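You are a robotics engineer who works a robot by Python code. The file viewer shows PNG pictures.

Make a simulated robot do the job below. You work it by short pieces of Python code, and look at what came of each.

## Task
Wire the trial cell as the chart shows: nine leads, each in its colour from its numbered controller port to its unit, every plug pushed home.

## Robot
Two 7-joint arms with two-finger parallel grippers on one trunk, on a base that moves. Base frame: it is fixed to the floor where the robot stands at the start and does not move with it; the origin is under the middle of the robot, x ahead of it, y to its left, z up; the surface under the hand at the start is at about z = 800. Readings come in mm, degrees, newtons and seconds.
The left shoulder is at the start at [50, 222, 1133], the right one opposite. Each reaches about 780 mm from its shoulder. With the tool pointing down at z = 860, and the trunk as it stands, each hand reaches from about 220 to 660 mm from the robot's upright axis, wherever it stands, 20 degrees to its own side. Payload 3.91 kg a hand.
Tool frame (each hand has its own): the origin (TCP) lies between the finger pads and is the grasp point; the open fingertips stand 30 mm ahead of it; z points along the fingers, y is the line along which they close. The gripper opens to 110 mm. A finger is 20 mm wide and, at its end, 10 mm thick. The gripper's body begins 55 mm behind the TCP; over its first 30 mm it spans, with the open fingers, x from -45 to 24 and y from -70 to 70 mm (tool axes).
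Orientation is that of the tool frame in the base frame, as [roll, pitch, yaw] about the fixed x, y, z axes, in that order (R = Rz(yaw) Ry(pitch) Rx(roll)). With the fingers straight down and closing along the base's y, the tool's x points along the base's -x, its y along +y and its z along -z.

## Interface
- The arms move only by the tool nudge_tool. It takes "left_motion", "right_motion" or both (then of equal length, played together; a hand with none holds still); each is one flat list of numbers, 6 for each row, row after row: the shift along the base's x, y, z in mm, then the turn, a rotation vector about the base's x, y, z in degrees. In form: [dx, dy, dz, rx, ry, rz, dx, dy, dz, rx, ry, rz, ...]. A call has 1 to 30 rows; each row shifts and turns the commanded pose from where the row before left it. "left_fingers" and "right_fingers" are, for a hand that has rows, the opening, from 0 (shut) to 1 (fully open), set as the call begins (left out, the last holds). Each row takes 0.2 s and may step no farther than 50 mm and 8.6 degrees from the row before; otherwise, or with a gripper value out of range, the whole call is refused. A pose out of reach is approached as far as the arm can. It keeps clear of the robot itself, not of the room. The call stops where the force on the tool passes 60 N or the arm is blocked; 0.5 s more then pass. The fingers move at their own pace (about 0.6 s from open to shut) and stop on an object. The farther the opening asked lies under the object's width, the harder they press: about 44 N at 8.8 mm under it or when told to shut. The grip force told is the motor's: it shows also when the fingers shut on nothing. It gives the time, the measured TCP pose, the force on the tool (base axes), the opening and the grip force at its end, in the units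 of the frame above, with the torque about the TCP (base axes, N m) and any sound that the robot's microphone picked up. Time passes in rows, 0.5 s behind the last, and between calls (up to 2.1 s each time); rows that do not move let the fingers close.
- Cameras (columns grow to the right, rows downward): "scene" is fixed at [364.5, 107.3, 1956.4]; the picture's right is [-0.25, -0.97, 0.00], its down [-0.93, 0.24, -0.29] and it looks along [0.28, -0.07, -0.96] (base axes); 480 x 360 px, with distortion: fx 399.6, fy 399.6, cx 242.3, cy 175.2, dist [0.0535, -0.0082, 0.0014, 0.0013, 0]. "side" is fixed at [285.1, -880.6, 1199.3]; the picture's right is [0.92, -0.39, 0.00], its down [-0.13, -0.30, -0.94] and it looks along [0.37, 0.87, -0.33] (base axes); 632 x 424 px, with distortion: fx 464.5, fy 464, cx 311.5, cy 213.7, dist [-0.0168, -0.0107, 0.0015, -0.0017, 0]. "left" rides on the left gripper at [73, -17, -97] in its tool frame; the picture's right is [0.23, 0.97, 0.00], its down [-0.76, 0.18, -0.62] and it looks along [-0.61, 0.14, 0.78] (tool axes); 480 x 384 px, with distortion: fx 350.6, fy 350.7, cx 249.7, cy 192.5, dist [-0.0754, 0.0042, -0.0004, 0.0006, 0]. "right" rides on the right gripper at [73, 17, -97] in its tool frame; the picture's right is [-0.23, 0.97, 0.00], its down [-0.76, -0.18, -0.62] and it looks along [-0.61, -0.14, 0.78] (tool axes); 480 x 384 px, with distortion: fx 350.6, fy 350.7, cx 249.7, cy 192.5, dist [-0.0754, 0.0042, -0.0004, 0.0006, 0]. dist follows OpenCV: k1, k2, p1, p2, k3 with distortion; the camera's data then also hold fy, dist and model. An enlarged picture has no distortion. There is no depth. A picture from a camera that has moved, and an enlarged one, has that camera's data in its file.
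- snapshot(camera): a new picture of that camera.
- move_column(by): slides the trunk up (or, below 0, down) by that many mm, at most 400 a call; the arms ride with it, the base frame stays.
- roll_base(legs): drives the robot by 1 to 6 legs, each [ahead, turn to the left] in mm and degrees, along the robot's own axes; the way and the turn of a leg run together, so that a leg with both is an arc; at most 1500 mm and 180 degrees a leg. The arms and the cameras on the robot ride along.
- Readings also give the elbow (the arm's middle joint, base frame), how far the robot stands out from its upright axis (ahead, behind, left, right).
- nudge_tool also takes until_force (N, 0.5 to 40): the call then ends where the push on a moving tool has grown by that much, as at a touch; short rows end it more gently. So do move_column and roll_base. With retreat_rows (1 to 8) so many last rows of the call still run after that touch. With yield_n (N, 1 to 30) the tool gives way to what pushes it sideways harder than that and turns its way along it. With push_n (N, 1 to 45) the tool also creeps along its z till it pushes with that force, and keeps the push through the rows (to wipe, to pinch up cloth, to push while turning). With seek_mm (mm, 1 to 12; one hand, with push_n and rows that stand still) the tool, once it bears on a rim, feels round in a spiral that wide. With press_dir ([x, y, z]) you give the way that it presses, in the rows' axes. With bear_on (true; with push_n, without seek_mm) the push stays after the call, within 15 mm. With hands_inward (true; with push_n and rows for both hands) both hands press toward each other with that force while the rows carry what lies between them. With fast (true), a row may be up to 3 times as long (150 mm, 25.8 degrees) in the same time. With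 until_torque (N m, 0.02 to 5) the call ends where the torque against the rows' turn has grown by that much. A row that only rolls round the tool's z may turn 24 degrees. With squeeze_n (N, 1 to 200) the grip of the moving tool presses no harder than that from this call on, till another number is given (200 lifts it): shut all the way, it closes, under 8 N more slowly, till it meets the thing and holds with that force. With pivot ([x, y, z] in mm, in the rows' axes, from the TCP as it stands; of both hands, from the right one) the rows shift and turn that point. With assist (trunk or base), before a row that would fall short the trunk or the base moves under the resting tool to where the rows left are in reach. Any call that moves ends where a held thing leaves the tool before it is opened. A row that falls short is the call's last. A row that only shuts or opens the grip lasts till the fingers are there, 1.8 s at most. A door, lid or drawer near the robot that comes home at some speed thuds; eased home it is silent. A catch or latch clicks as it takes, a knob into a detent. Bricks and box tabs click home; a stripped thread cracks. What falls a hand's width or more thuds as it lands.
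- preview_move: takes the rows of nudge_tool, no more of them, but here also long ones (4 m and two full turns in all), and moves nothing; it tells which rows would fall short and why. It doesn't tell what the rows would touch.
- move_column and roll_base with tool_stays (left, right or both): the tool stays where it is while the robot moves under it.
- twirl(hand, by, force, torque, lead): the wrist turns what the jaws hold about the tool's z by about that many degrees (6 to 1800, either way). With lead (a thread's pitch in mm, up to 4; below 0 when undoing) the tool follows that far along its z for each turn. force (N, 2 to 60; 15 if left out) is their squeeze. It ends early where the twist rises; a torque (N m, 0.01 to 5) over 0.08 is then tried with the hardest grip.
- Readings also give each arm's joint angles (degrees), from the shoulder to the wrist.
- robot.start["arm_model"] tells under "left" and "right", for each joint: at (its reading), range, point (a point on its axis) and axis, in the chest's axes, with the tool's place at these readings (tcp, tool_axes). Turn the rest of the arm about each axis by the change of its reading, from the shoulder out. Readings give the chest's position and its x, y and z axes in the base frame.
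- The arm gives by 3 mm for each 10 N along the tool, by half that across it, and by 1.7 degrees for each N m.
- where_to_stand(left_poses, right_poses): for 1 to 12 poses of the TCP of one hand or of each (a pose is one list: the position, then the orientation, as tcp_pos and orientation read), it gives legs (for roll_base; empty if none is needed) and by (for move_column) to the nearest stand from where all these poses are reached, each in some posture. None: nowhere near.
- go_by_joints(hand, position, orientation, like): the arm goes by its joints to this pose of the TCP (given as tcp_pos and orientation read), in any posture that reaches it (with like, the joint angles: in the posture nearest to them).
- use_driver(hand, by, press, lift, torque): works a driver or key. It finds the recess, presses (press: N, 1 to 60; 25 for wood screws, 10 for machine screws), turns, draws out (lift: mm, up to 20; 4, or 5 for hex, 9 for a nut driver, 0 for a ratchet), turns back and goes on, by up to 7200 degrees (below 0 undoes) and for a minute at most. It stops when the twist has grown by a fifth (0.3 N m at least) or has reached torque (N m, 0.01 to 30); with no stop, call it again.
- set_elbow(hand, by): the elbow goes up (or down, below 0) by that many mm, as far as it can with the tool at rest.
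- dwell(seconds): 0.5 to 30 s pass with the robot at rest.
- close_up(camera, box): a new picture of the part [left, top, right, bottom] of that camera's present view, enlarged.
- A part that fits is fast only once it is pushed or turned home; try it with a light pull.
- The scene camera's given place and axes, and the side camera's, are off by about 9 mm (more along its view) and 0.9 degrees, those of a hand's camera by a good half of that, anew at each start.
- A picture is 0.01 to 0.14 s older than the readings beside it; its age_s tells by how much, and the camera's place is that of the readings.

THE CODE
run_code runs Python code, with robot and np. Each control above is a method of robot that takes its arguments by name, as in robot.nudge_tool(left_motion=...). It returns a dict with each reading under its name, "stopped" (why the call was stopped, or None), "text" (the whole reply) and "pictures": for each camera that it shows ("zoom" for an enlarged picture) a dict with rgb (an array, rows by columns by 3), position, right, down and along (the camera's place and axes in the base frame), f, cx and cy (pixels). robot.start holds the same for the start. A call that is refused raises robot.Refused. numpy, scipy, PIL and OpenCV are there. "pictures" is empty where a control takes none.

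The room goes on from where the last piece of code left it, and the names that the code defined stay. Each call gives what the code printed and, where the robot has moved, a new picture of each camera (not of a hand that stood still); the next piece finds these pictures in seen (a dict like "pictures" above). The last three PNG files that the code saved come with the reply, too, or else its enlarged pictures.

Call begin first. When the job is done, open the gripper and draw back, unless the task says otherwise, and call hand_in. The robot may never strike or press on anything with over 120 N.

Request:
begin()

```text
The code runs in /workdir/runs/start0.
clock: 0.0
left_tcp_pos: [449.4, 229.5, 1107.6]
left_orientation: [179.9, 0.0, -179.9]
left_force: [-0.1, -0.1, -0.3]
left_moment: [0.01, -0.02, 0.04]
left_gripper_width: 110.2
left_finger_force: 0.0
left_joint angles: [101.6, 45.6, -74.7, 93.0, -79.9, 112.9, -129.3]
left_elbow: [267.3, 418.4, 1183.1]
right_tcp_pos: [393.9, -88.6, 1129.8]
right_orientation: [-180.0, 0.0, 179.9]
right_force: [-0.6, 0.0, -0.1]
right_moment: [0.0, 0.01, -0.01]
right_gripper_width: 110.1
right_finger_force: 0.0
right_joint angles: [125.4, 28.9, -98.8, 98.4, -58.4, 94.4, -111.6]
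right_elbow: [269.4, -350.2, 1285.1]
trunk travel left (down, up): [-375.0, 107.0]
robot x, y, heading: [0.5, 0.2, 0.1]
stands out: [497.0, 293.0, 490.0, 411.0]
chest position: [-0.6, 0.4, 1133.9]
chest axes: [[1.0, 0.0, 0.0], [0.0, 1.0, 0.0], [0.0, 0.0, 1.0]]
at 0 s; pictures: scene, right, left, side
```

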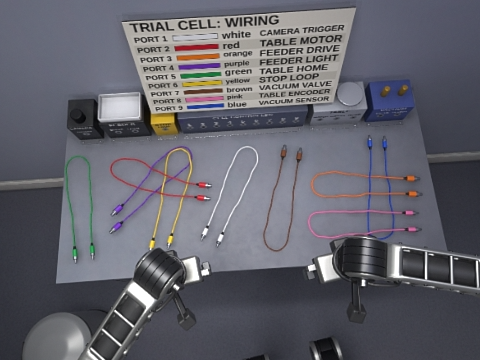

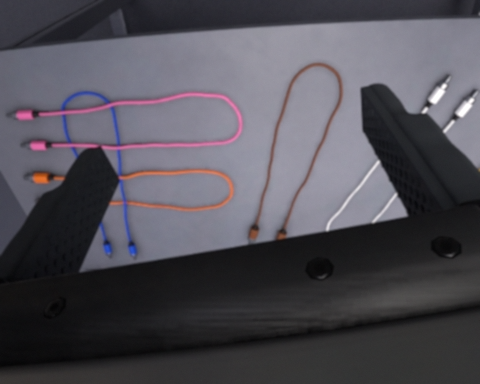

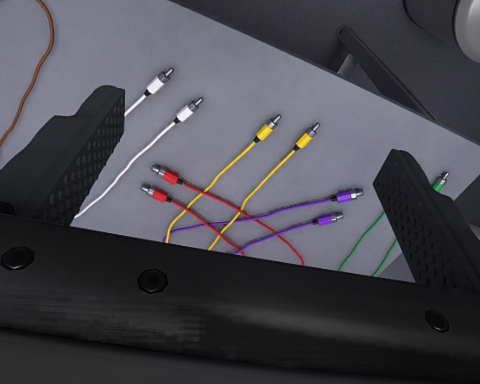

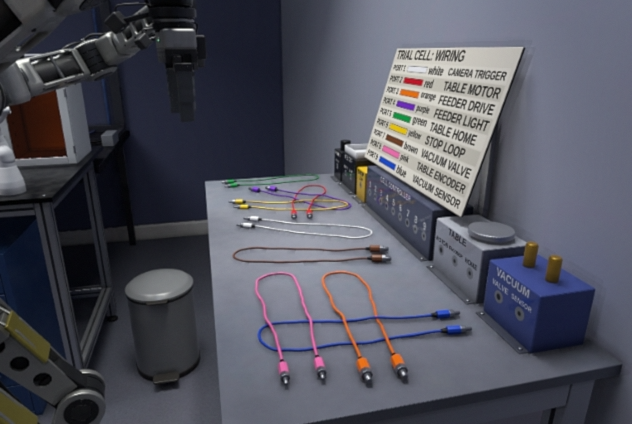

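```python
print(robot.start.keys())
print(robot.start['arm_model'])
from PIL import Image
def save(p,name):
    Image.fromarray(np.asarray(p['rgb']).astype(np.uint8)).save(name)
r=robot.close_up(camera='scene',box=[110,0,370,130]); save(r['pictures']['zoom'],'a.png')
print(r['text'])
print({k:v for k,v in r['pictures']['zoom'].items() if k!='rgb'})
r=robot.close_up(camera='scene',box=[55,70,235,170]); save(r['pictures']['zoom'],'b.png')
r=robot.close_up(camera='side',box=[320,120,600,360]); save(r['pictures']['zoom'],'c.png')
```

```text
dict_keys(['stopped', 'text', 'clock', 'left_tcp_pos', 'left_orientation', 'left_force', 'left_moment', 'left_gripper_width', 'left_finger_force', 'left_joint angles', 'left_elbow', 'right_tcp_pos', 'right_orientation', 'right_force', 'right_moment', 'right_gripper_width', 'right_finger_force', 'right_joint angles', 'right_elbow', 'trunk travel left (down, up)', 'robot x, y, heading', 'stands out', 'chest position', 'chest axes', 'pictures', 'arm_model'])
{'left': {'at': [101.64, 45.62, -74.74, 93.02, -79.86, 112.86, -129.33], 'range': [[-66.0, 170.0], [-23.0, 147.0], [-147.0, 147.0], [2.0, 144.0], [-164.0, 164.0], [-115.0, 115.0], [-172.0, 172.0]], 'point': [[50.0, 157.8, 0.0], [50.0, 222.2, 0.0], [111.2, 286.1, 12.6], [266.3, 421.5, 49.9], [334.6, 369.5, 89.0], [449.2, 230.1, 165.2], [449.2, 230.1, 110.2]], 'axis': [[0.0, -1.0, 0.0], [-0.2017, 0.0, 0.9794], [-0.685, -0.7148, -0.1411], [0.3788, -0.1841, -0.907], [-0.5853, 0.7115, -0.3889], [0.7724, 0.6352, -0.0004], [0.0001, 0.0006, 1.0]], 'slides': [False, False, False, False, False, False, False], 'tcp': [449.2, 230.0, -24.8], 'tool_axes': [[-1.0, -0.0018, 0.0001], [-0.0018, 1.0, -0.0006], [-0.0001, -0.0006, -1.0]]}, 'right': {'at': [125.37, 28.91, -98.79, 98.37, -58.35, 94.36, -111.64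], 'range': [[-66.0, 170.0], [-23.0, 147.0], [-147.0, 147.0], [2.0, 144.0], [-164.0, 164.0], [-115.0, 115.0], [-172.0, 172.0]], 'point': [[50.0, -157.8, 0.0], [50.0, -222.2, 0.0], [113.7, -265.4, 45.2], [272.0, -348.8, 153.8], [321.5, -270.5, 171.3], [393.8, -89.1, 186.3], [393.8, -89.1, 131.3]], 'axis': [[0.0, -1.0, 0.0], [0.5788, 0.0, -0.8155], [0.7139, -0.4834, 0.5067], [-0.5118, 0.1338, 0.8486], [0.369, 0.9263, 0.0765], [-0.929, 0.3701, -0.0003], [0.0004, 0.0003, -1.0]], 'slides': [False, False, False, False, False, False, False], 'tcp': [393.9, -89.0, -3.7], 'tool_axes': [[-1.0, 0.0016, -0.0004], [0.0016, 1.0, 0.0003], [0.0004, 0.0003, -1.0]]}}
1.86 times; it has an f, cx and cy of its own
{'position': array([ 364.5,  107.3, 1956.4]), 'right': array([-0.2478, -0.9688,  0.    ]), 'down': array([-0.9275,  0.2372, -0.2888]), 'along': array([ 0.2798, -0.0716, -0.9574]), 'f': 742.0, 'cx': 244.4, 'cy': 339.8, 'age_s': 0.038}
at 0 s; pictures: a.png, b.png, c.png
```

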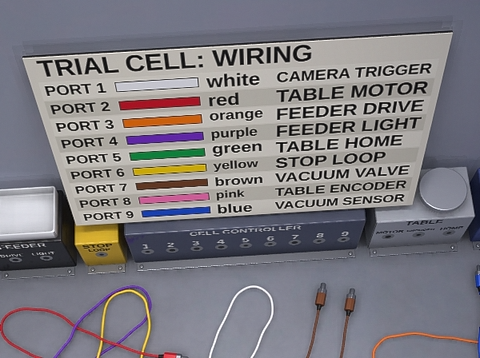

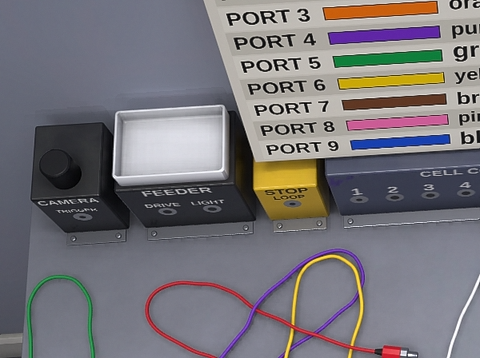

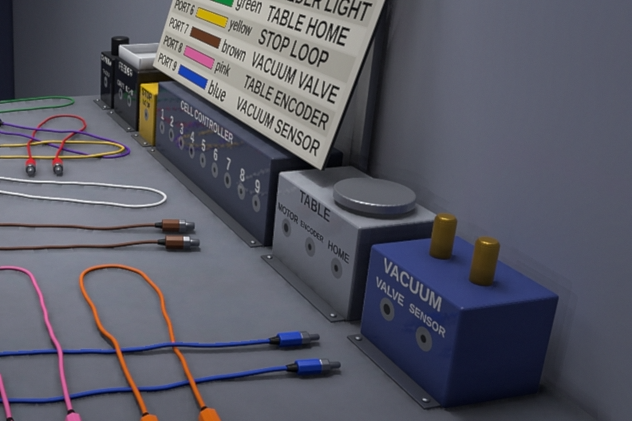

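```python
r=robot.close_up(camera='scene',box=[270,70,440,170]); save(r['pictures']['zoom'],'a.png')
r=robot.close_up(camera='left',box=[130,50,330,210]); save(r['pictures']['zoom'],'b.png')
r=robot.close_up(camera='side',box=[260,290,500,400]); save(r['pictures']['zoom'],'c.png')
for c in robot.start['pictures']:
    print(c,{k:v for k,v in robot.start['pictures'][c].items() if k!='rgb'})
import os; print(os.listdir('.'))
```

```text
scene {'position': array([ 364.5,  107.3, 1956.4]), 'right': array([-0.2478, -0.9688,  0.    ]), 'down': array([-0.9275,  0.2372, -0.2888]), 'along': array([ 0.2798, -0.0716, -0.9574]), 'f': 399.6, 'cx': 242.3, 'cy': 175.2, 'fy': 399.6, 'dist': array([ 0.0535, -0.0082,  0.0014,  0.0013,  0.    ]), 'model': 'radial', 'age_s': 0.038}
right {'position': array([ 322.4,  -71.4, 1226.4]), 'right': array([ 2.279e-01,  9.737e-01, -8.000e-04]), 'down': array([ 0.7621, -0.1778,  0.6227]), 'along': array([ 0.6061, -0.1425, -0.7825]), 'f': 350.6, 'cx': 249.7, 'cy': 192.5, 'fy': 350.7, 'dist': array([-0.0754,  0.0042, -0.0004,  0.0006,  0.    ]), 'model': 'radial', 'age_s': 0.033}
left {'position': array([ 375.4,  213.6, 1204.7]), 'right': array([-0.228 ,  0.9736, -0.0017]), 'down': array([0.7606, 0.1793, 0.6239]), 'along': array([ 0.6078,  0.1409, -0.7815]), 'f': 350.6, 'cx': 249.7, 'cy': 192.5, 'fy': 350.7, 'dist': array([-0.0754,  0.0042, -0.0004,  0.0006,  0.    ]), 'model': 'radial', 'age_s': 0.025}
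side {'position': array([ 285.1, -880.6, 1199.3]), 'right': array([ 0.9198, -0.3923,  0.    ]), 'down': array([-0.1284, -0.301 , -0.9449]), 'along': array([ 0.3707,  0.8692, -0.3272]), 'f': 464.5, 'cx': 311.5, 'cy': 213.7, 'fy': 464.0, 'dist': array([-0.0168, -0.0107,  0.0015, -0.0017,  0.    ]), 'model': 'radial', 'age_s': 0.019}
['now.json', '.link', '.new', 'a.png', '.mark', 'c.png', '.shown', 'printed.txt', 'pics', 'b.png']
at 0 s; pictures: a.png, b.png, c.png
```

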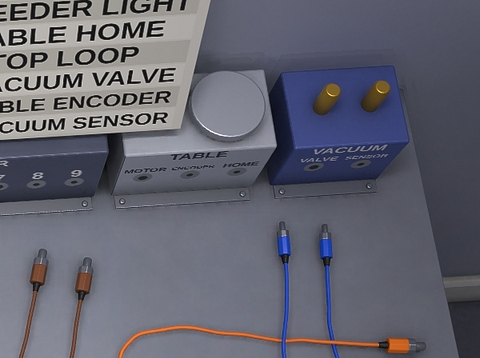

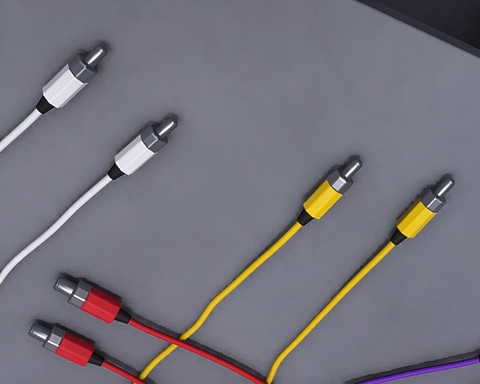

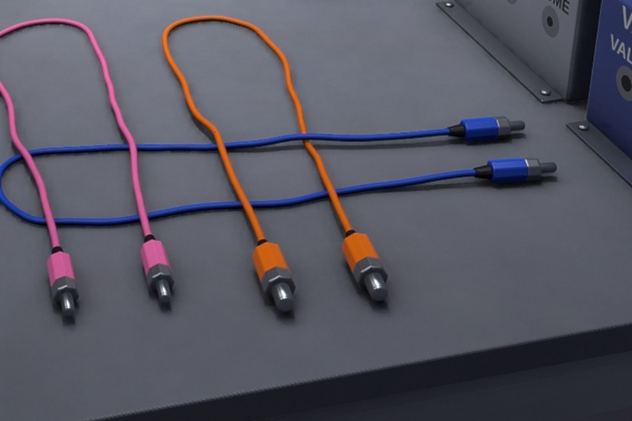

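```python
import cv2
from scipy.spatial.transform import Rotation as Rot
np.set_printoptions(precision=2,suppress=True,linewidth=150)
def camK(p):
    K=np.array([[p['f'],0,p['cx']],[0,p.get('fy',p['f']),p['cy']],[0,0,1.]])
    d=np.array(p.get('dist',np.zeros(5)),float)
    R=np.array([p['right'],p['down'],p['along']],float)
    return K,d,R,np.array(p['position'],float)
def proj(p,X):
    K,d,R,c=camK(p)
    X=np.asarray(X,float); sh=X.shape
    Y=(X.reshape(-1,3)-c)@R.T
    x=Y[:,0]/Y[:,2]; y=Y[:,1]/Y[:,2]; r2=x*x+y*y
    k=1+d[0]*r2+d[1]*r2*r2+d[4]*r2**3
    xd=x*k+2*d[2]*x*y+d[3]*(r2+2*x*x); yd=y*k+d[2]*(r2+2*y*y)+2*d[3]*x*y
    uv=np.stack([K[0,0]*xd+K[0,2],K[1,1]*yd+K[1,2]],-1)
    uv[(Y[:,2]<=0)|(r2>2.5)]=-1e4
    return uv.reshape(sh[:-1]+(2,))
def ray(p,uv):
    K,d,R,c=camK(p)
    n=cv2.undistortPoints(np.array([[uv]],float),K,d)[0,0]
    v=R.T@np.array([n[0],n[1],1.]); return c,v/np.linalg.norm(v)
def onz(p,uv,z):
    c,v=ray(p,uv); return c+v*(z-c[2])/v[2]
def tri(obs):
    A=np.zeros((3,3));b=np.zeros(3); rs=[]
    for p,uv in obs:
        c,v=ray(p,uv); M=np.eye(3)-np.outer(v,v); A+=M;b+=M@c; rs.append((M,c))
    X=np.linalg.solve(A,b)
    return X,[round(float(np.linalg.norm(M@(X-c))),2) for M,c in rs]
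S0=robot.start['pictures']
for name,a,b in [('green tip1',(74,262),(222,182)),('table corner NL',(56,283),(205,181)),('pink1',(420,229),(286,387)),('pink2',(418,213),(323,382)),('or',(421,195),(368,386)),('vac sensor',(397,116),(519,314)),('valve',(381,117),(499,297))]:
    print(name,tri([(S0['scene'],a),(S0['side'],b)]))
for uv in [(56,283),(447,256),(412,105),(68,140),(180,143),(300,137)]:
    print(uv,onz(S0['scene'],uv,800))
def ortho(p,x0,x1,y0,y1,z,s=1.0):
    xs=np.arange(x1,x0,-s); ys=np.arange(y1,y0,-s)
    X,Y=np.meshgrid(xs,ys,indexing='ij')
    uv=proj(p,np.stack([X,Y,np.full_like(X,z)],-1)).astype(np.float32)
    im=cv2.remap(np.asarray(p['rgb']),uv[...,0],uv[...,1],cv2.INTER_CUBIC)
    for x in range(int(np.ceil(x0/100)*100),int(x1),100):
        i=int((x1-x)/s); cv2.line(im,(0,i),(15,i),(255,255,0),1); cv2.putText(im,str(x),(17,i+4),0,0.4,(255,255,0))
    for y in range(int(np.ceil(y0/100)*100),int(y1),100):
        j=int((y1-y)/s); cv2.line(im,(j,0),(j,15),(255,255,0),1); cv2.putText(im,str(y),(j-10,28),0,0.4,(255,255,0))
        for x in range(int(np.ceil(x0/100)*100),int(x1),100):
            cv2.circle(im,(j,int((x1-x)/s)),1,(255,255,0),-1)
    return im
Image.fromarray(ortho(S0['scene'],200,1100,-750,750,800,1.2)).save('a.png')
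```

```text
green tip1 (array([576.37, 536.18, 813.61]), [5.5, 5.5])
table corner NL (array([533.49, 592.31, 807.74]), [5.25, 5.25])
pink1 (array([ 430.5 , -432.54,  807.98]), [10.99, 10.99])
pink2 (array([ 475.05, -444.45,  809.87]), [11.16, 11.16])
or (array([ 522.7 , -473.53,  810.08]), [11.11, 11.11])
vac sensor (array([ 760.48, -475.47,  854.54]), [10.13, 10.13])
valve (array([ 769.42, -428.38,  854.89]), [10.26, 10.26])
(56, 283) [529.36 596.2  800.  ]
(447, 256) [ 331.44 -476.46  800.  ]
(412, 105) [ 794.34 -554.87  800.  ]
(68, 140) [945.44 512.72 800.  ]
(180, 143) [851.14 181.85 800.  ]
(300, 137) [ 778.2  -183.55  800.  ]
at 0 s; pictures: a.png
```

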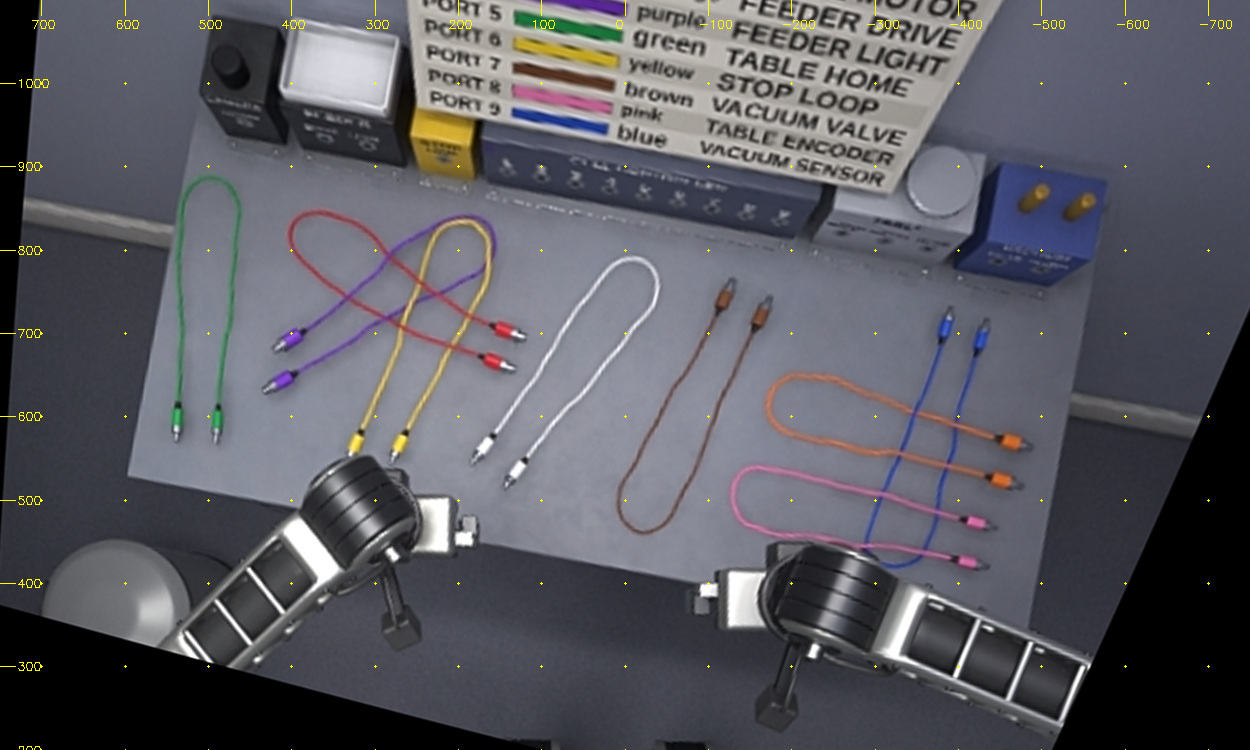

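```python
import time
r=robot.close_up(camera='side',box=[0,0,320,424]); save(r['pictures']['zoom'],'a.png')
r=robot.close_up(camera='scene',box=[100,135,220,225]); save(r['pictures']['zoom'],'b.png')
r=robot.close_up(camera='scene',box=[160,240,400,360]); save(r['pictures']['zoom'],'c.png')
print(onz(S0['side'],(80,400),200),onz(S0['side'],(80,400),500),onz(S0['side'],(160,380),0))
print(os.listdir('pics'))
```

```text
[ 85.39 451.66 200.  ] [145.34  51.71 500.  ] [328.8  719.97   0.  ]
['001_scene.png', '001_right.png', '007_zoom.json', '004_zoom.png', '008_zoom.png', '000_scene.png', '003_zoom.json', '005_zoom.png', '000_left.json', '001_right.json', '000_left.png', '002_zoom.json', '000_scene.json', '007_zoom.png', '001_side.png', '001_side.json', '010_zoom.json', '008_zoom.json', '009_zoom.png', '000_right.png', '001_left.png', '001_left.json', '006_zoom.json', '006_zoom.png', '004_zoom.json', '000_side.json', '010_zoom.png', '003_zoom.png', '009_zoom.json', '002_zoom.png', '005_zoom.json', '001_scene.json', '000_right.json', '000_side.png']
at 0 s; pictures: a.png, b.png, c.png
```

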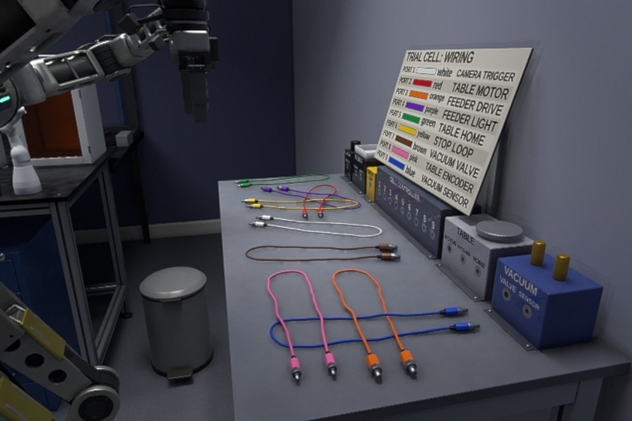

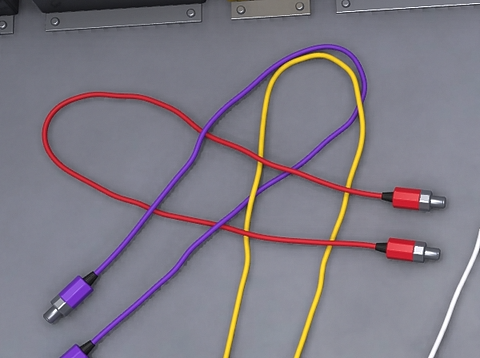

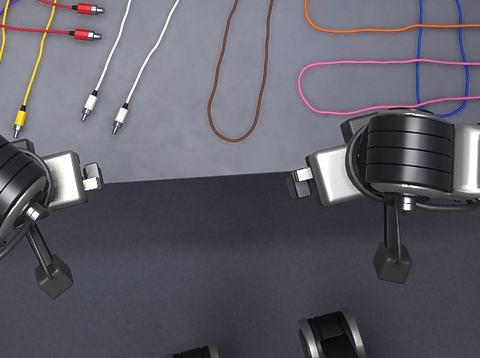

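```python
ST=dict(robot.start)
def upd(r):
    for k,v in r.items():
        if k not in('pictures','text','stopped'): ST[k]=v
    return r
def pose(h):
    return np.array(ST[h+'_tcp_pos'],float), Rot.from_euler('xyz',ST[h+'_orientation'],degrees=True).as_matrix()
PSI=np.radians(-10.5)
def Rz(a): return Rot.from_euler('z',a,degrees=True).as_matrix()
TB=Rz(np.degrees(PSI))   # table -> base
def T2B(p): return np.asarray(p,float)@TB.T
def B2T(p): return np.asarray(p,float)@TB
def toolR(az,tilt,front=True):
    # az: azimuth (base frame, deg) of the plug direction; tilt: lean of fingers toward it; front: camera on the tip's side
    d=np.array([np.cos(np.radians(az)),np.sin(np.radians(az)),0]); ez=np.array([0,0,1.]); t=np.radians(tilt)
    z=np.sin(t)*d-np.cos(t)*ez; x=np.cos(t)*d+np.sin(t)*ez
    if not front: x=-x
    return np.stack([x,np.cross(z,x),z],1)
def eul(R): return Rot.from_matrix(R).as_euler('xyz',degrees=True)
def rows_to(p0,R0,wps,step=30,rstep=7):
    rows=[]
    for p1,R1 in wps:
        p1=np.asarray(p1,float); R1=R0 if R1 is None else R1
        rv=Rot.from_matrix(R1@R0.T).as_rotvec(degrees=True)
        n=int(max(1,np.ceil(np.linalg.norm(p1-p0)/step),np.ceil(np.linalg.norm(rv)/rstep)))
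        rows+=[list((p1-p0)/n)+list(rv/n)]*n
        p0,R0=p1,R1
    return rows
def flat(rows): return [float(x) for r in rows for x in r]
def brief(h):
    p,R=pose(h)
    print(h,'T',B2T(p),'ori',ST[h+'_orientation'],'F',B2T(ST[h+'_force']),'w',ST[h+'_gripper_width'],'ff',ST[h+'_finger_force'],'q',ST[h+'_joint angles'],'t',ST['clock'])
def extra(r):
    keys=('clock','left_','right_','trunk travel','robot x','stands out','chest ')
    return ' | '.join(l for l in r['text'].split('\n') if not l.startswith(keys))
def go(h,wps,step=30,rstep=7,fingers=None,quiet=False,**kw):
    p,R=pose(h); rows=rows_to(p,R,wps,step,rstep)
    for i in range(0,len(rows),30):
        a={h+'_motion':flat(rows[i:i+30])}
        if fingers is not None and i==0: a[h+'_fingers']=float(fingers)
        r=upd(robot.nudge_tool(**a,**kw))
        e=extra(r)
        if r['stopped'] or (e and not quiet): print('stopped:',r['stopped'],'|',e)
        if r['stopped']: break
    if not quiet: brief(h)
    return r
def prev(h,wps):
    p,R=pose(h); rows=rows_to(p,R,wps,4000,170)
    r=robot.preview_move(**{h+'_motion':flat(rows)}); print(r['text']); return r
prev('right',[((250,-300,1050),toolR(0,0,False)),((180,-400,850),toolR(10,20,False))])
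# stand for the far sockets
def P6(p,R): return [float(x) for x in list(p)+list(eul(R))]
Ri=toolR(-10.5,35)
lp=[P6(T2B([780,v,870]),Ri) for v in (610,365,130)]
rp=[P6(T2B([780,v,870]),Ri) for v in (130,-95,-329)]
print(robot.where_to_stand(left_poses=lp,right_poses=rp)['text'])
```

```text
right hand would fall short: row 2 (row 2: joint 4 at its end (1 is at the shoulder); short by 204.0 mm and 20.0 degrees; another posture of the arm reaches the last pose; with assist the robot looks for a place from which the rows are in reach)
legs: [[0.0, 14.0], [309.2, 0.0], [0.0, -14.0]]
by: 0.0
at 0 s; pictures: scene, side
```

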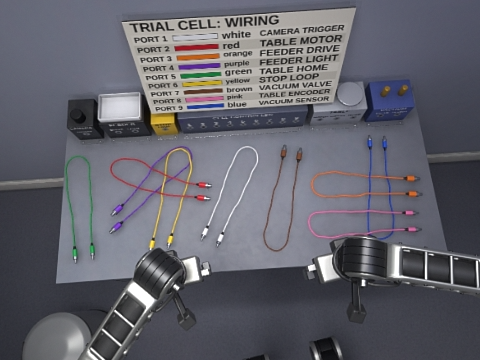

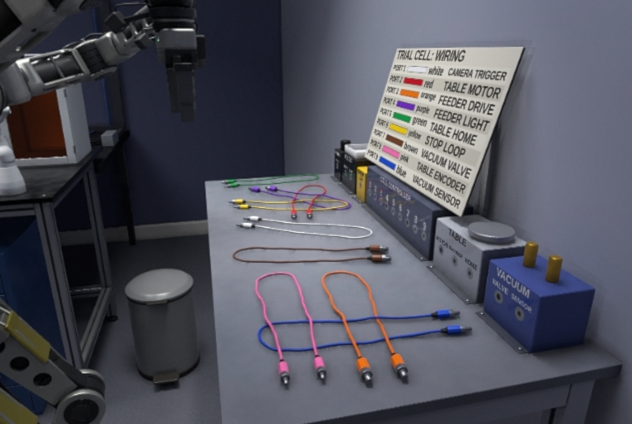

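```python
from scipy.optimize import least_squares
AM=robot.start['arm_model']
def rodr(a,t):
    K=np.array([[0,-a[2],a[1]],[a[2],0,-a[0]],[-a[1],a[0],0]])
    return np.eye(3)+np.sin(t)*K+(1-np.cos(t))*K@K
def fk(h,q,chest=None,Rc=None,pts=False):
    m=AM[h]; R=np.eye(3); t=np.zeros(3); P=[]
    for i in range(7):
        a=np.array(m['axis'][i]); a=a/np.linalg.norm(a); c=np.array(m['point'][i])
        P.append(R@c+t)
        Ri=rodr(a,np.radians(q[i]-m['at'][i])); t=t+R@(c-Ri@c); R=R@Ri
    p=R@np.array(m['tcp'])+t; Rt=R@np.array(m['tool_axes']).T
    if chest is None: chest=np.array(ST['chest position']); Rc=np.array(ST['chest axes']).T
    if pts: return np.array(P+[p])@Rc.T+chest
    return Rc@p+chest,Rc@Rt
def ik(h,p,R,q0,chest=None,Rc=None,mar=6,w=0.02,elbow_up=None):
    rg=np.array(AM[h]['range']); lo=rg[:,0]+mar; hi=rg[:,1]-mar
    q0=np.clip(np.array(q0,float),lo+1e-3,hi-1e-3)
    def f(q):
        pp,RR=fk(h,q,chest,Rc)
        return np.r_[pp-p,200*Rot.from_matrix(RR@R.T).as_rotvec(),w*(q-q0)]
    s=least_squares(f,q0,bounds=(lo,hi),max_nfev=60)
    return s.x,float(np.linalg.norm(s.fun[:6]))
for h in('left','right'):
    print(fk(h,ST[h+'_joint angles'],pts=True))
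    P=fk(h,ST[h+'_joint angles'],pts=True); print(np.linalg.norm(P[3]-P[1]),np.linalg.norm(P[5]-P[3]),np.linalg.norm(P[7]-P[5]))
    for q4 in (2,10,20,30,60,90,120,144):
        q=list(ST[h+'_joint angles']); q[3]=q4; P=fk(h,q,pts=True); print(q4,round(np.linalg.norm(P[5]-P[1])),end='; ')
    print()
```

```text
[[  49.4   158.2  1133.9 ]
 [  49.4   222.6  1133.9 ]
 [ 110.63  286.48 1146.46]
 [ 265.8   421.83 1183.68]
 [ 334.1   369.84 1222.79]
 [ 448.7   230.46 1299.03]
 [ 448.69  230.49 1244.03]
 [ 448.66  230.44 1109.03]]
298.322292216121 288.75674724908623 190.0000263173037
2 586; 10 587; 20 584; 30 576; 60 527; 90 442; 120 328; 144 219; 
[[  49.4  -157.4  1133.9 ]
 [  49.4  -221.8  1133.9 ]
 [ 113.08 -264.99 1179.14]
 [ 271.34 -348.35 1287.83]
 [ 320.79 -270.02 1305.31]
 [ 393.    -88.58 1320.24]
 [ 393.05  -88.66 1265.24]
 [ 393.27  -88.75 1130.24]]
298.27168845448824 288.6790261090603 190.00005262955338
2 586; 10 587; 20 584; 30 576; 60 527; 90 442; 120 328; 144 219;
at 0 s; pictures: none, as the robot has not moved
```

```python
r=upd(robot.nudge_tool(left_motion=[0,0,0,0,0,15]*12,right_motion=[0,0,0,0,0,-15]*12))
print(r['text'])
```

```text
clock: 2.9
left_tcp_pos: [449.3, 229.9, 1107.5]
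left_orientation: [179.9, 0.1, 0.5]
left_force: [-0.4, 0.8, -0.1]
left_moment: [-0.01, 0.0, -0.03]
left_gripper_width: 110.2
left_finger_force: 0.2
left_joint angles: [120.5, 46.1, -101.4, 93.0, -68.3, 99.8, 47.1]
left_elbow: [243.7, 421.2, 1240.9]
right_tcp_pos: [393.5, -88.4, 1129.6]
right_orientation: [-179.9, 0.2, -0.4]
right_force: [0.3, -0.5, -0.8]
right_moment: [0.05, -0.03, 0.0]
right_gripper_width: 110.1
right_finger_force: 0.0
right_joint angles: [145.6, 21.4, -125.6, 98.4, -40.1, 78.7, 55.3]
right_elbow: [219.0, -314.3, 1362.0]
left joints allow a turn about the tool's z of: [220.0, -130.0]
right joints allow a turn about the tool's z of: [130.0, -250.0]
trunk travel left (down, up): [-375.0, 107.0]
robot x, y, heading: [0.5, 0.2, 0.1]
stands out: [550.0, 293.0, 491.0, 384.0]
chest position: [-0.7, 0.6, 1134.2]
chest axes: [[1.0, 0.0, 0.0001], [0.0, 1.0, -0.0002], [-0.0001, 0.0002, 1.0]]
at 3 s; pictures: scene, right, left, side
```

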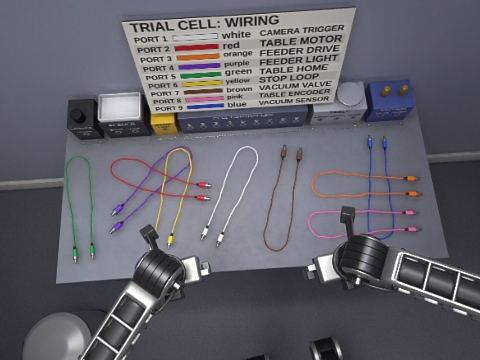

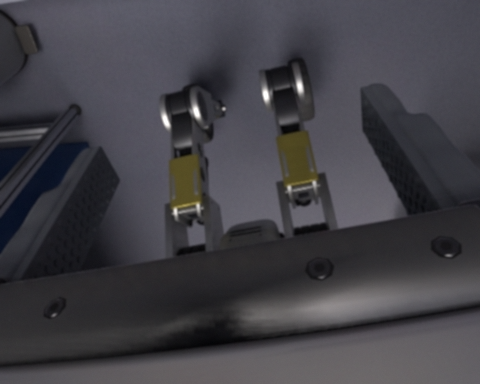

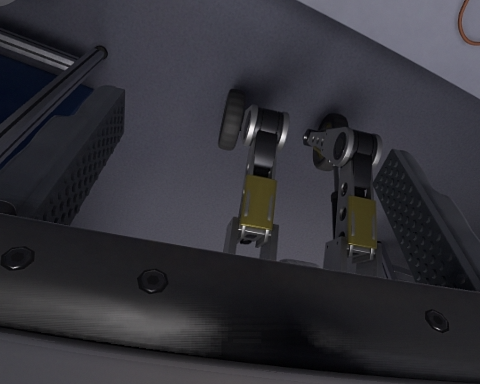

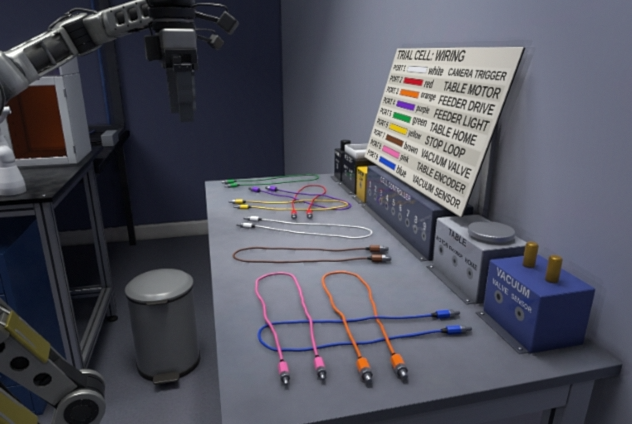

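```python
S=seen
print('knee R',tri([(S['side'],(82,402)),(S['right'],(283,85)),(S['left'],(358,145))]))
print('knee L',tri([(S['right'],(181,105)),(S['left'],(266,125))]))
print('thigh R',tri([(S['right'],(302,188)),(S['left'],(361,252))]))
print('bench foot',tri([(S['right'],(75,110)),(S['left'],(103,52))]), onz(S['left'],(103,52),0))
print('bin pedal',onz(S['right'],(28,38),20), 'bin top',tri([(S['side'],(159,285)),(S['scene'],(58,348))]))
print('bench near leg foot',onz(S['side'],(85,385),0),'far',onz(S['side'],(113,313),0))
c,v=ray(S['side'],(40,205)); 
for y in (600,700,800,900): print(c+v*(y-c[1])/v[1])
```

```text
knee R (array([189.24, -84.37, 572.22]), [29.83, 26.23, 22.7])
knee L (array([174.07, 122.78, 497.53]), [4.31, 4.31])
thigh R (array([  51.71, -106.17,  718.01]), [5.99, 5.99])
bench foot (array([104.44, 608.75, 116.45]), [2.32, 2.32]) [ 62.46 646.54   0.  ]
bin pedal [352.15 694.76  20.  ] bin top (array([367.2 , 794.99, 368.03]), [4.08, 4.08])
bench near leg foot [ 60.07 801.08   0.  ] far [ 170.92 1322.1     0.  ]
[ 61.84 600.   785.51]
[ 46.76 700.   757.56]
[ 31.68 800.   729.61]
[ 16.6  900.   701.66]
at 3 s; pictures: none, as the robot has not moved
```

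```python
r=upd(robot.roll_base(legs=[[60,25],[170,0],[0,-35.6]]))
print(r['text'])
print(B2T([*ST['robot x, y, heading'][:2],0]))
```

```text
clock: 7.7
left_tcp_pos: [697.4, 229.5, 1107.4]
left_orientation: [179.8, 0.1, -10.4]
left_force: [0.7, -0.3, 0.0]
left_moment: [-0.06, 0.01, -0.02]
left_gripper_width: 110.2
left_finger_force: 0.1
left_joint angles: [120.4, 46.2, -101.3, 93.0, -68.4, 99.8, 46.8]
left_elbow: [527.3, 456.2, 1240.3]
right_tcp_pos: [585.5, -74.7, 1129.0]
right_orientation: [-179.8, 0.2, -10.8]
right_force: [0.9, -0.9, 0.4]
right_moment: [0.03, -0.01, 0.0]
right_gripper_width: 110.1
right_finger_force: 0.2
right_joint angles: [145.5, 21.5, -125.5, 98.4, -40.2, 78.8, 55.0]
right_elbow: [372.3, -268.9, 1358.5]
trunk travel left (down, up): [-375.0, 107.0]
robot x, y, heading: [214.5, 85.1, -10.7]
stands out: [550.0, 293.0, 491.0, 385.0]
chest position: [214.5, 87.2, 1133.6]
chest axes: [[0.9829, -0.1844, 0.0], [0.1844, 0.9829, 0.0001], [0.0, -0.0001, 1.0]]
[195.4  122.76   0.  ]
at 8 s; pictures: scene, right, left, side
```

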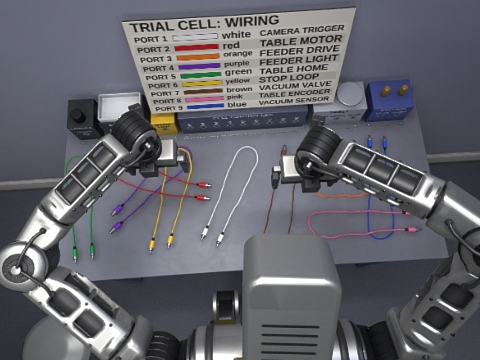

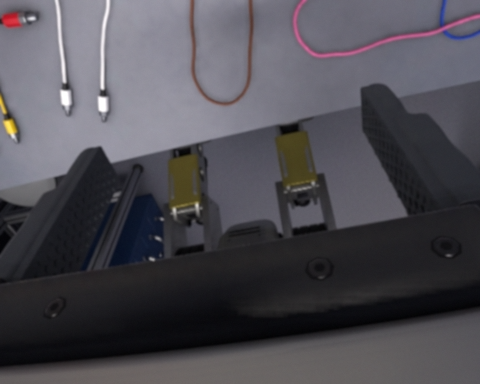

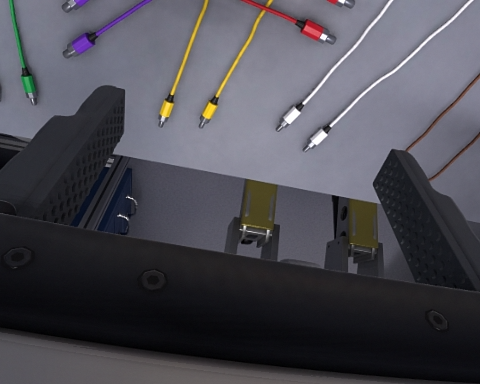

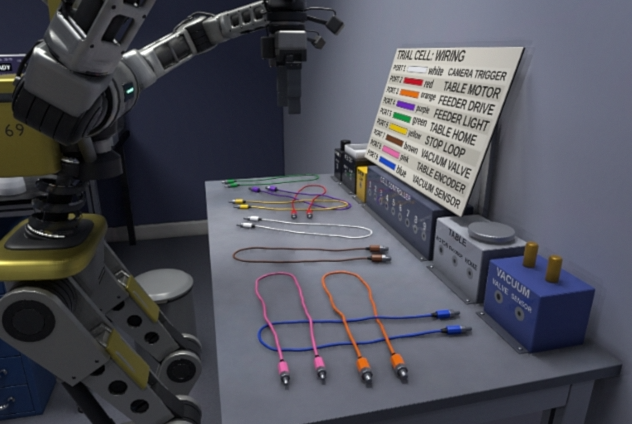

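```python
def TR(az,tilt,front=True): return toolR(az+np.degrees(PSI),tilt,front)
def go2(wl,wr,step=30,rstep=7,**kw):
    pl,Rl=pose('left'); pr,Rr=pose('right')
    a=rows_to(pl,Rl,wl,step,rstep); b=rows_to(pr,Rr,wr,step,rstep)
    n=max(len(a),len(b)); a+=[[0]*6]*(n-len(a)); b+=[[0]*6]*(n-len(b))
    for i in range(0,n,30):
        r=upd(robot.nudge_tool(left_motion=flat(a[i:i+30]),right_motion=flat(b[i:i+30]),**kw))
        e=extra(r)
        if r['stopped'] or e: print('stopped:',r['stopped'],'|',e)
        if r['stopped']: break
    brief('left'); brief('right'); return r
prev('left',[(T2B([690,400,950]),TR(0,55))])
prev('right',[(T2B([690,-150,950]),TR(0,55))])
```

```text
every row is in reach
every row is in reach
at 8 s; pictures: scene, side
```

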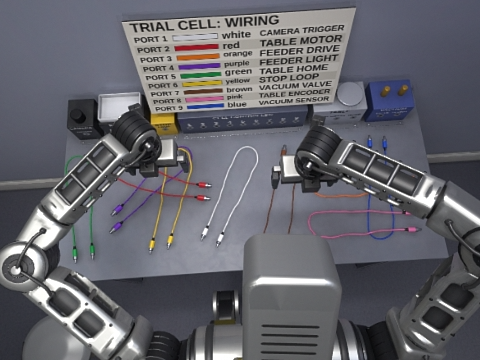

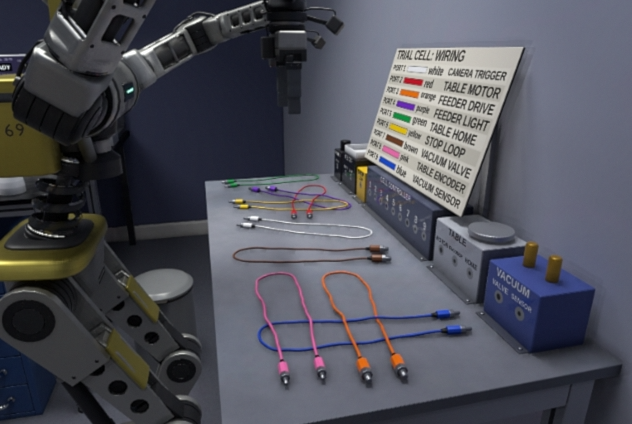

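```python
r=go2([(T2B([690,400,950]),TR(0,60))],[(T2B([690,-150,950]),TR(0,60))],step=20,rstep=4)
print(r['text'])
```

```text
stopped: None | left joints allow a turn about the tool's z of: [250.0, -150.0] | right joints allow a turn about the tool's z of: [150.0, -240.0]
left T [691.77 401.18 952.5 ] ori [-179.8, -60.2, -10.6] F [ 0.77  0.24 -0.8 ] w 110.2 ff 0.1 q [66.5, 72.4, -82.7, 126.6, -164.0, 55.8, 78.5] t 13.2
right T [ 690.33 -150.21  950.1 ] ori [180.0, -60.2, -10.4] F [0.47 0.19 0.2 ] w 110.1 ff 0.1 q [53.1, 70.3, -68.1, 126.8, -163.9, 57.9, 73.7] t 13.2
clock: 13.2
left_tcp_pos: [753.3, 268.4, 952.5]
left_orientation: [-179.8, -60.2, -10.6]
left_force: [0.8, 0.1, -0.8]
left_moment: [-0.04, -0.05, -0.02]
left_gripper_width: 110.2
left_finger_force: 0.1
left_joint angles: [66.5, 72.4, -82.7, 126.6, -164.0, 55.8, 78.5]
left_elbow: [454.8, 549.2, 1093.0]
right_tcp_pos: [651.4, -273.5, 950.1]
right_orientation: [180.0, -60.2, -10.4]
right_force: [0.5, 0.1, 0.2]
right_moment: [0.02, 0.04, 0.0]
right_gripper_width: 110.1
right_finger_force: 0.1
right_joint angles: [53.1, 70.3, -68.1, 126.8, -163.9, 57.9, 73.7]
right_elbow: [270.7, -430.3, 1070.2]
left joints allow a turn about the tool's z of: [250.0, -150.0]
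right joints allow a turn about the tool's z of: [150.0, -240.0]
trunk travel left (down, up): [-375.0, 107.0]
robot x, y, heading: [214.5, 85.1, -10.7]
stands out: [527.0, 293.0, 563.0, 562.0]
chest position: [215.7, 85.3, 1131.7]
chest axes: [[0.9828, -0.1847, 0.0001], [0.1847, 0.9828, -0.0001], [0.0, 0.0001, 1.0]]
at 13 s; pictures: scene, right, left, side
```

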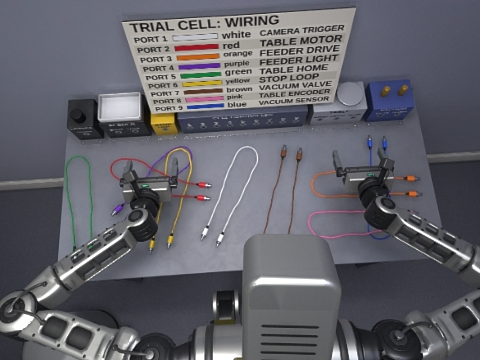

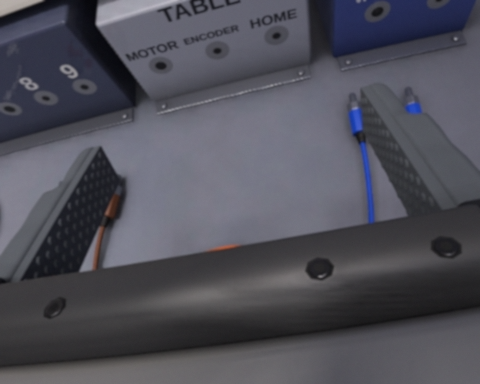

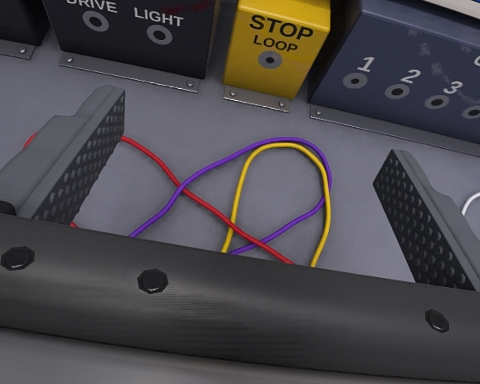

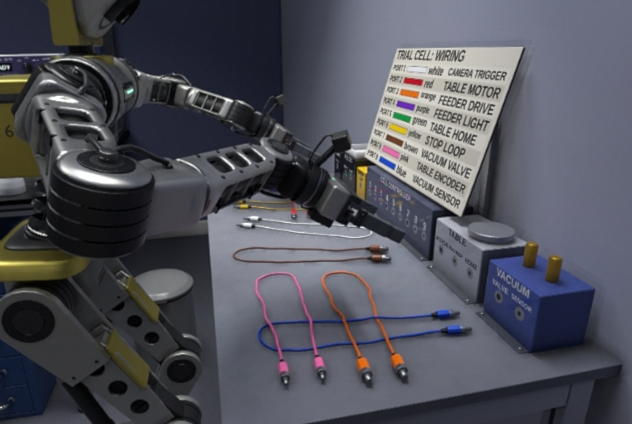

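```python
def zoom(cam,box,name=None):
    r=robot.close_up(camera=cam,box=[int(x) for x in box]); p=r['pictures']['zoom']
    if name: save(p,name)
    return p
t0=time.time()
z1=zoom('left',[220,10,420,130],'a.png'); z2=zoom('right',[130,0,310,110],'b.png'); z3=zoom('left',[340,60,420,124],'c.png')
print(time.time()-t0,z3['rgb'].shape,{k:v for k,v in z3.items() if k!='rgb'})
S=seen
for n,cam,a,sc in [('drive','left',(95,20),(116,130)),('light','left',(160,34),(134,128)),('stop','left',(270,60),(164,128)),('p1','left',(355,81),(189,125)),('p2','left',(397,92),(203,124))]:
    X,e=tri([(S[cam],a),(S0['scene'],sc)]); print(n,B2T(X),e)
for n,cam,a,sc in [('p9','right',(84,87),(424,226)),('motor','right',(161,66),(441,250)),('enc','right',(217,50),(455,261)),('home','right',(276,35),(470,273)),('valve','right',(377,12),(499,297))]:
    X,e=tri([(S[cam],a),(S0['side'],sc)]); print(n,B2T(X),e)
for n,a,b in [('chart BR',(303,108),(461,216)),('chart TR',(355,8),(524,47)),('chart TL',(122,21),(396,48)),('chart BL',(151,113),(363,165))]:
    X,e=tri([(S0['scene'],a),(S0['side'],b)]); print(n,B2T(X),e)
```

```text
2.5988283157348633 (384, 480, 3) {'position': array([ 707.7,  294.3, 1062.9]), 'right': array([-0.07, -0.98,  0.2 ]), 'down': array([-0.94, -0.01, -0.35]), 'along': array([ 0.34, -0.21, -0.92]), 'f': 1998.3, 'cx': -518.8, 'cy': 777.1, 'age_s': 0.018}
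drive [829.45 510.78 867.87] [0.64, 0.64]
light [837.78 464.36 857.73] [3.67, 3.67]
stop [838.45 378.28 851.58] [6.13, 6.13]
p1 [848.21 302.77 841.18] [5.01, 5.01]
p2 [850.92 260.39 837.48] [5.31, 5.31]
p9 [846.71 -11.36 866.84] [6.65, 6.65]
motor [862.2  -69.79 842.52] [0.29, 0.29]
enc [ 864.32 -120.11  842.14] [0.58, 0.58]
home [ 864.93 -170.67  842.35] [0.65, 0.65]
valve [ 866.68 -253.71  840.89] [0.76, 0.76]
chart BR [880.16 -51.53 892.72] [27.12, 27.12]
chart TR [ 939.88 -121.68 1207.19] [6.05, 6.05]
chart TL [ 934.84  394.24 1212.04] [3.55, 3.55]
chart BL [860.66 400.67 902.21] [0.09, 0.09]
at 13 s; pictures: a.png, b.png, c.png
```

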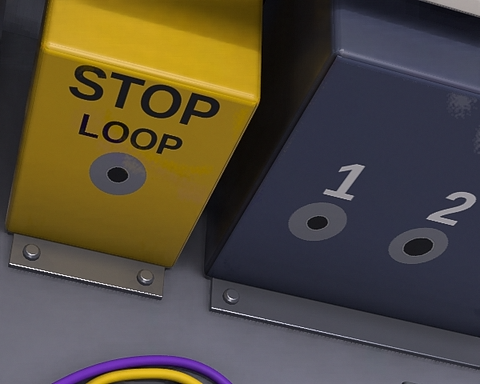

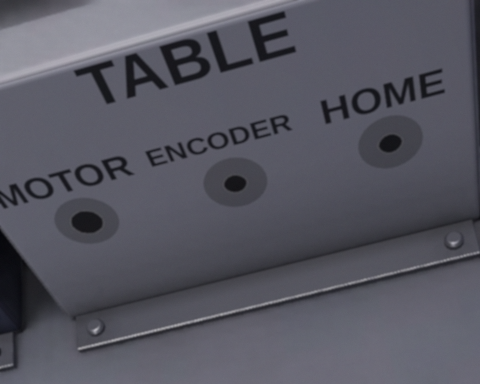

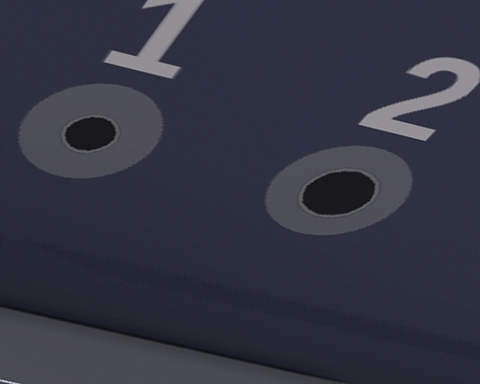

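```python
SOCK={'trigger':(845,612,842),'drive':(845,512,842),'light':(845,464,842),'stop':(846,378,842),
      'motor':(862,-70,842),'encoder':(864,-120,842),'home':(865,-171,842),'valve':(867,-254,842),'sensor':(867,-304,842)}
for i in range(9): SOCK['p%d'%(i+1)]=(848+i*1.2,303-40*i,842)
SOCK={k:T2B(v) for k,v in SOCK.items()}
CAL={'left':np.zeros(6),'right':np.zeros(6)}   # corrections in the camera's own axes: shift mm, rotvec deg
def corr(p,h,c=None):
    c=CAL[h] if c is None else c
    K,d,R,pos=camK(p); U,_,Vt=np.linalg.svd(R); R=U@Vt
    R2=Rot.from_rotvec(c[3:],degrees=True).as_matrix().T@R
    q=dict(p); q['position']=pos+R.T@c[:3]; q['right'],q['down'],q['along']=R2
    return q
def snap(cam): return robot.snapshot(camera=cam)['pictures'][cam]
def patch(p,C,e1,e2,half,s):
    a=np.arange(-half,half+1e-6,s); A,B=np.meshgrid(a,a)
    uv=proj(p,C+A[...,None]*e1+B[...,None]*e2).astype(np.float32)
    return cv2.remap(np.asarray(p['rgb']),uv[...,0],uv[...,1],cv2.INTER_LINEAR),a
EU,EV,EZ=TB[:,0],TB[:,1],np.array([0,0,1.])
def findsock(p,C,search=12,s=0.15):
    im,a=patch(p,C,-EV,-EZ,search+12,s); g=im.astype(np.float32).mean(2)
    k=np.arange(-10,10+1e-6,s); rr=np.hypot(*np.meshgrid(k,k))
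    ker=((rr>6.5)&(rr<9.5))/((rr>6.5)&(rr<9.5)).sum()-(rr<3.3)/(rr<3.3).sum()
    lg=np.log(g+8)
    sc=cv2.filter2D(lg,-1,ker.astype(np.float32))
    A,B=np.meshgrid(a,a); sc[np.hypot(A,B)>search]=-9
    i,j=np.unravel_index(np.argmax(sc),sc.shape); x,y=a[j],a[i]
    for it in range(3):
        r_=np.hypot(A-x,B-y); lo=np.median(g[r_<2.5]); hi=np.median(g[(r_>6.8)&(r_<9)])
        m=(g<(lo+hi)/2)&(r_<6.8)
        if m.sum()<20: return None
        x,y=A[m].mean(),B[m].mean()
    rad=np.sqrt(m.sum()/np.pi)*s; cov=np.cov(A[m],B[m]); ev=np.linalg.eigvalsh(cov)
    ok=(hi/max(lo,1)>1.5) and ev[0]/ev[1]>0.65 and abs(2*np.sqrt(np.sqrt(ev[0]*ev[1]))/rad-1)<0.04 and 2.5<rad<6.2
    cv2.circle(im,(int((x-a[0])/s),int((y-a[0])/s)),int(rad/s),(0,255,0) if ok else (255,0,0),1)
    return ok,C-x*EV-y*EZ,rad,im
OBS=[]; THUMB=[]
def slim(p): return {k:v for k,v in p.items() if k!='rgb'}
def observe(h,search=12,names=None):
    p=snap(h); pc=corr(p,h); got=[]
    for n,C in SOCK.items():
        if names and n not in names: continue
        u,v=proj(pc,C)
        if not(15<u<465 and 8<v<235): continue
        x0=int(np.clip(u-45,0,390)); y0=int(np.clip(v-36,0,312))
        z=zoom(h,[x0,y0,x0+90,y0+72]); zc=corr(z,h)
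        f=findsock(zc,C,search)
        if f is None: continue
        ok,X,rad,im=f; THUMB.append(cv2.resize(im,(100,100),interpolation=cv2.INTER_AREA))
        if ok: OBS.append(dict(h=h,n=n,p=slim(z),uv=proj(zc,X),rad=rad,t=ST['clock'])); got.append(n)
    print(h,got); return p
def sheet(ims,name,w=12):
    ims=list(ims)
    while len(ims)%w: ims.append(np.zeros_like(ims[0]))
    Image.fromarray(np.vstack([np.hstack(ims[i:i+w]) for i in range(0,len(ims),w)])).save(name)
observe('left'); observe('right')
for (u,v,z,az,t) in [(740,500,930,0,55),(740,600,930,0,55),(750,520,920,25,55),(750,560,920,-25,50)]:
    go('left',[(T2B([u,v,z]),TR(az,t))],step=20,rstep=4); observe('left')
sheet(THUMB,'a.png')
```

```text
left ['drive', 'light', 'stop', 'p1', 'p2', 'p3']
right ['motor', 'encoder', 'home', 'valve']
stopped: None | left joints allow a turn about the tool's z of: [260.0, -120.0]
left T [738.48 499.85 929.4 ] ori [179.8, -54.8, -10.4] F [-0.63  0.09  1.  ] w 110.2 ff 0.1 q [68.4, 75.7, -82.8, 106.3, -144.2, 36.7, 58.2] t 15.0
left ['trigger', 'drive', 'light', 'stop']
stopped: None | left joints allow a turn about the tool's z of: [210.0, -140.0]
left T [740.81 601.37 929.1 ] ori [179.8, -54.8, -10.4] F [-0.31  0.04  0.4 ] w 110.2 ff 0.2 q [69.7, 81.2, -84.4, 92.2, -117.8, 23.1, 29.1] t 16.6
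left ['trigger', 'drive', 'light']
stopped: None | left joints allow a turn about the tool's z of: [280.0, -110.0]
left T [750.53 517.13 919.9 ] ori [180.0, -55.3, 14.8] F [-0.25  0.26  0.1 ] w 110.2 ff 0.0 q [67.4, 66.3, -81.7, 103.8, -157.6, 62.5, 82.7] t 18.4
left ['trigger']
stopped: None | left joints allow a turn about the tool's z of: [130.0, -230.0]
left T [750.47 561.36 918.9 ] ori [-180.0, -50.2, -35.9] F [ 1.27 -0.27  0.6 ] w 110.2 ff 0.2 q [69.5, 75.0, -81.8, 79.9, -63.5, 32.9, -39.1] t 21.4
left ['trigger', 'drive', 'light', 'stop']
at 21 s; pictures: scene, left, side, a.png
```

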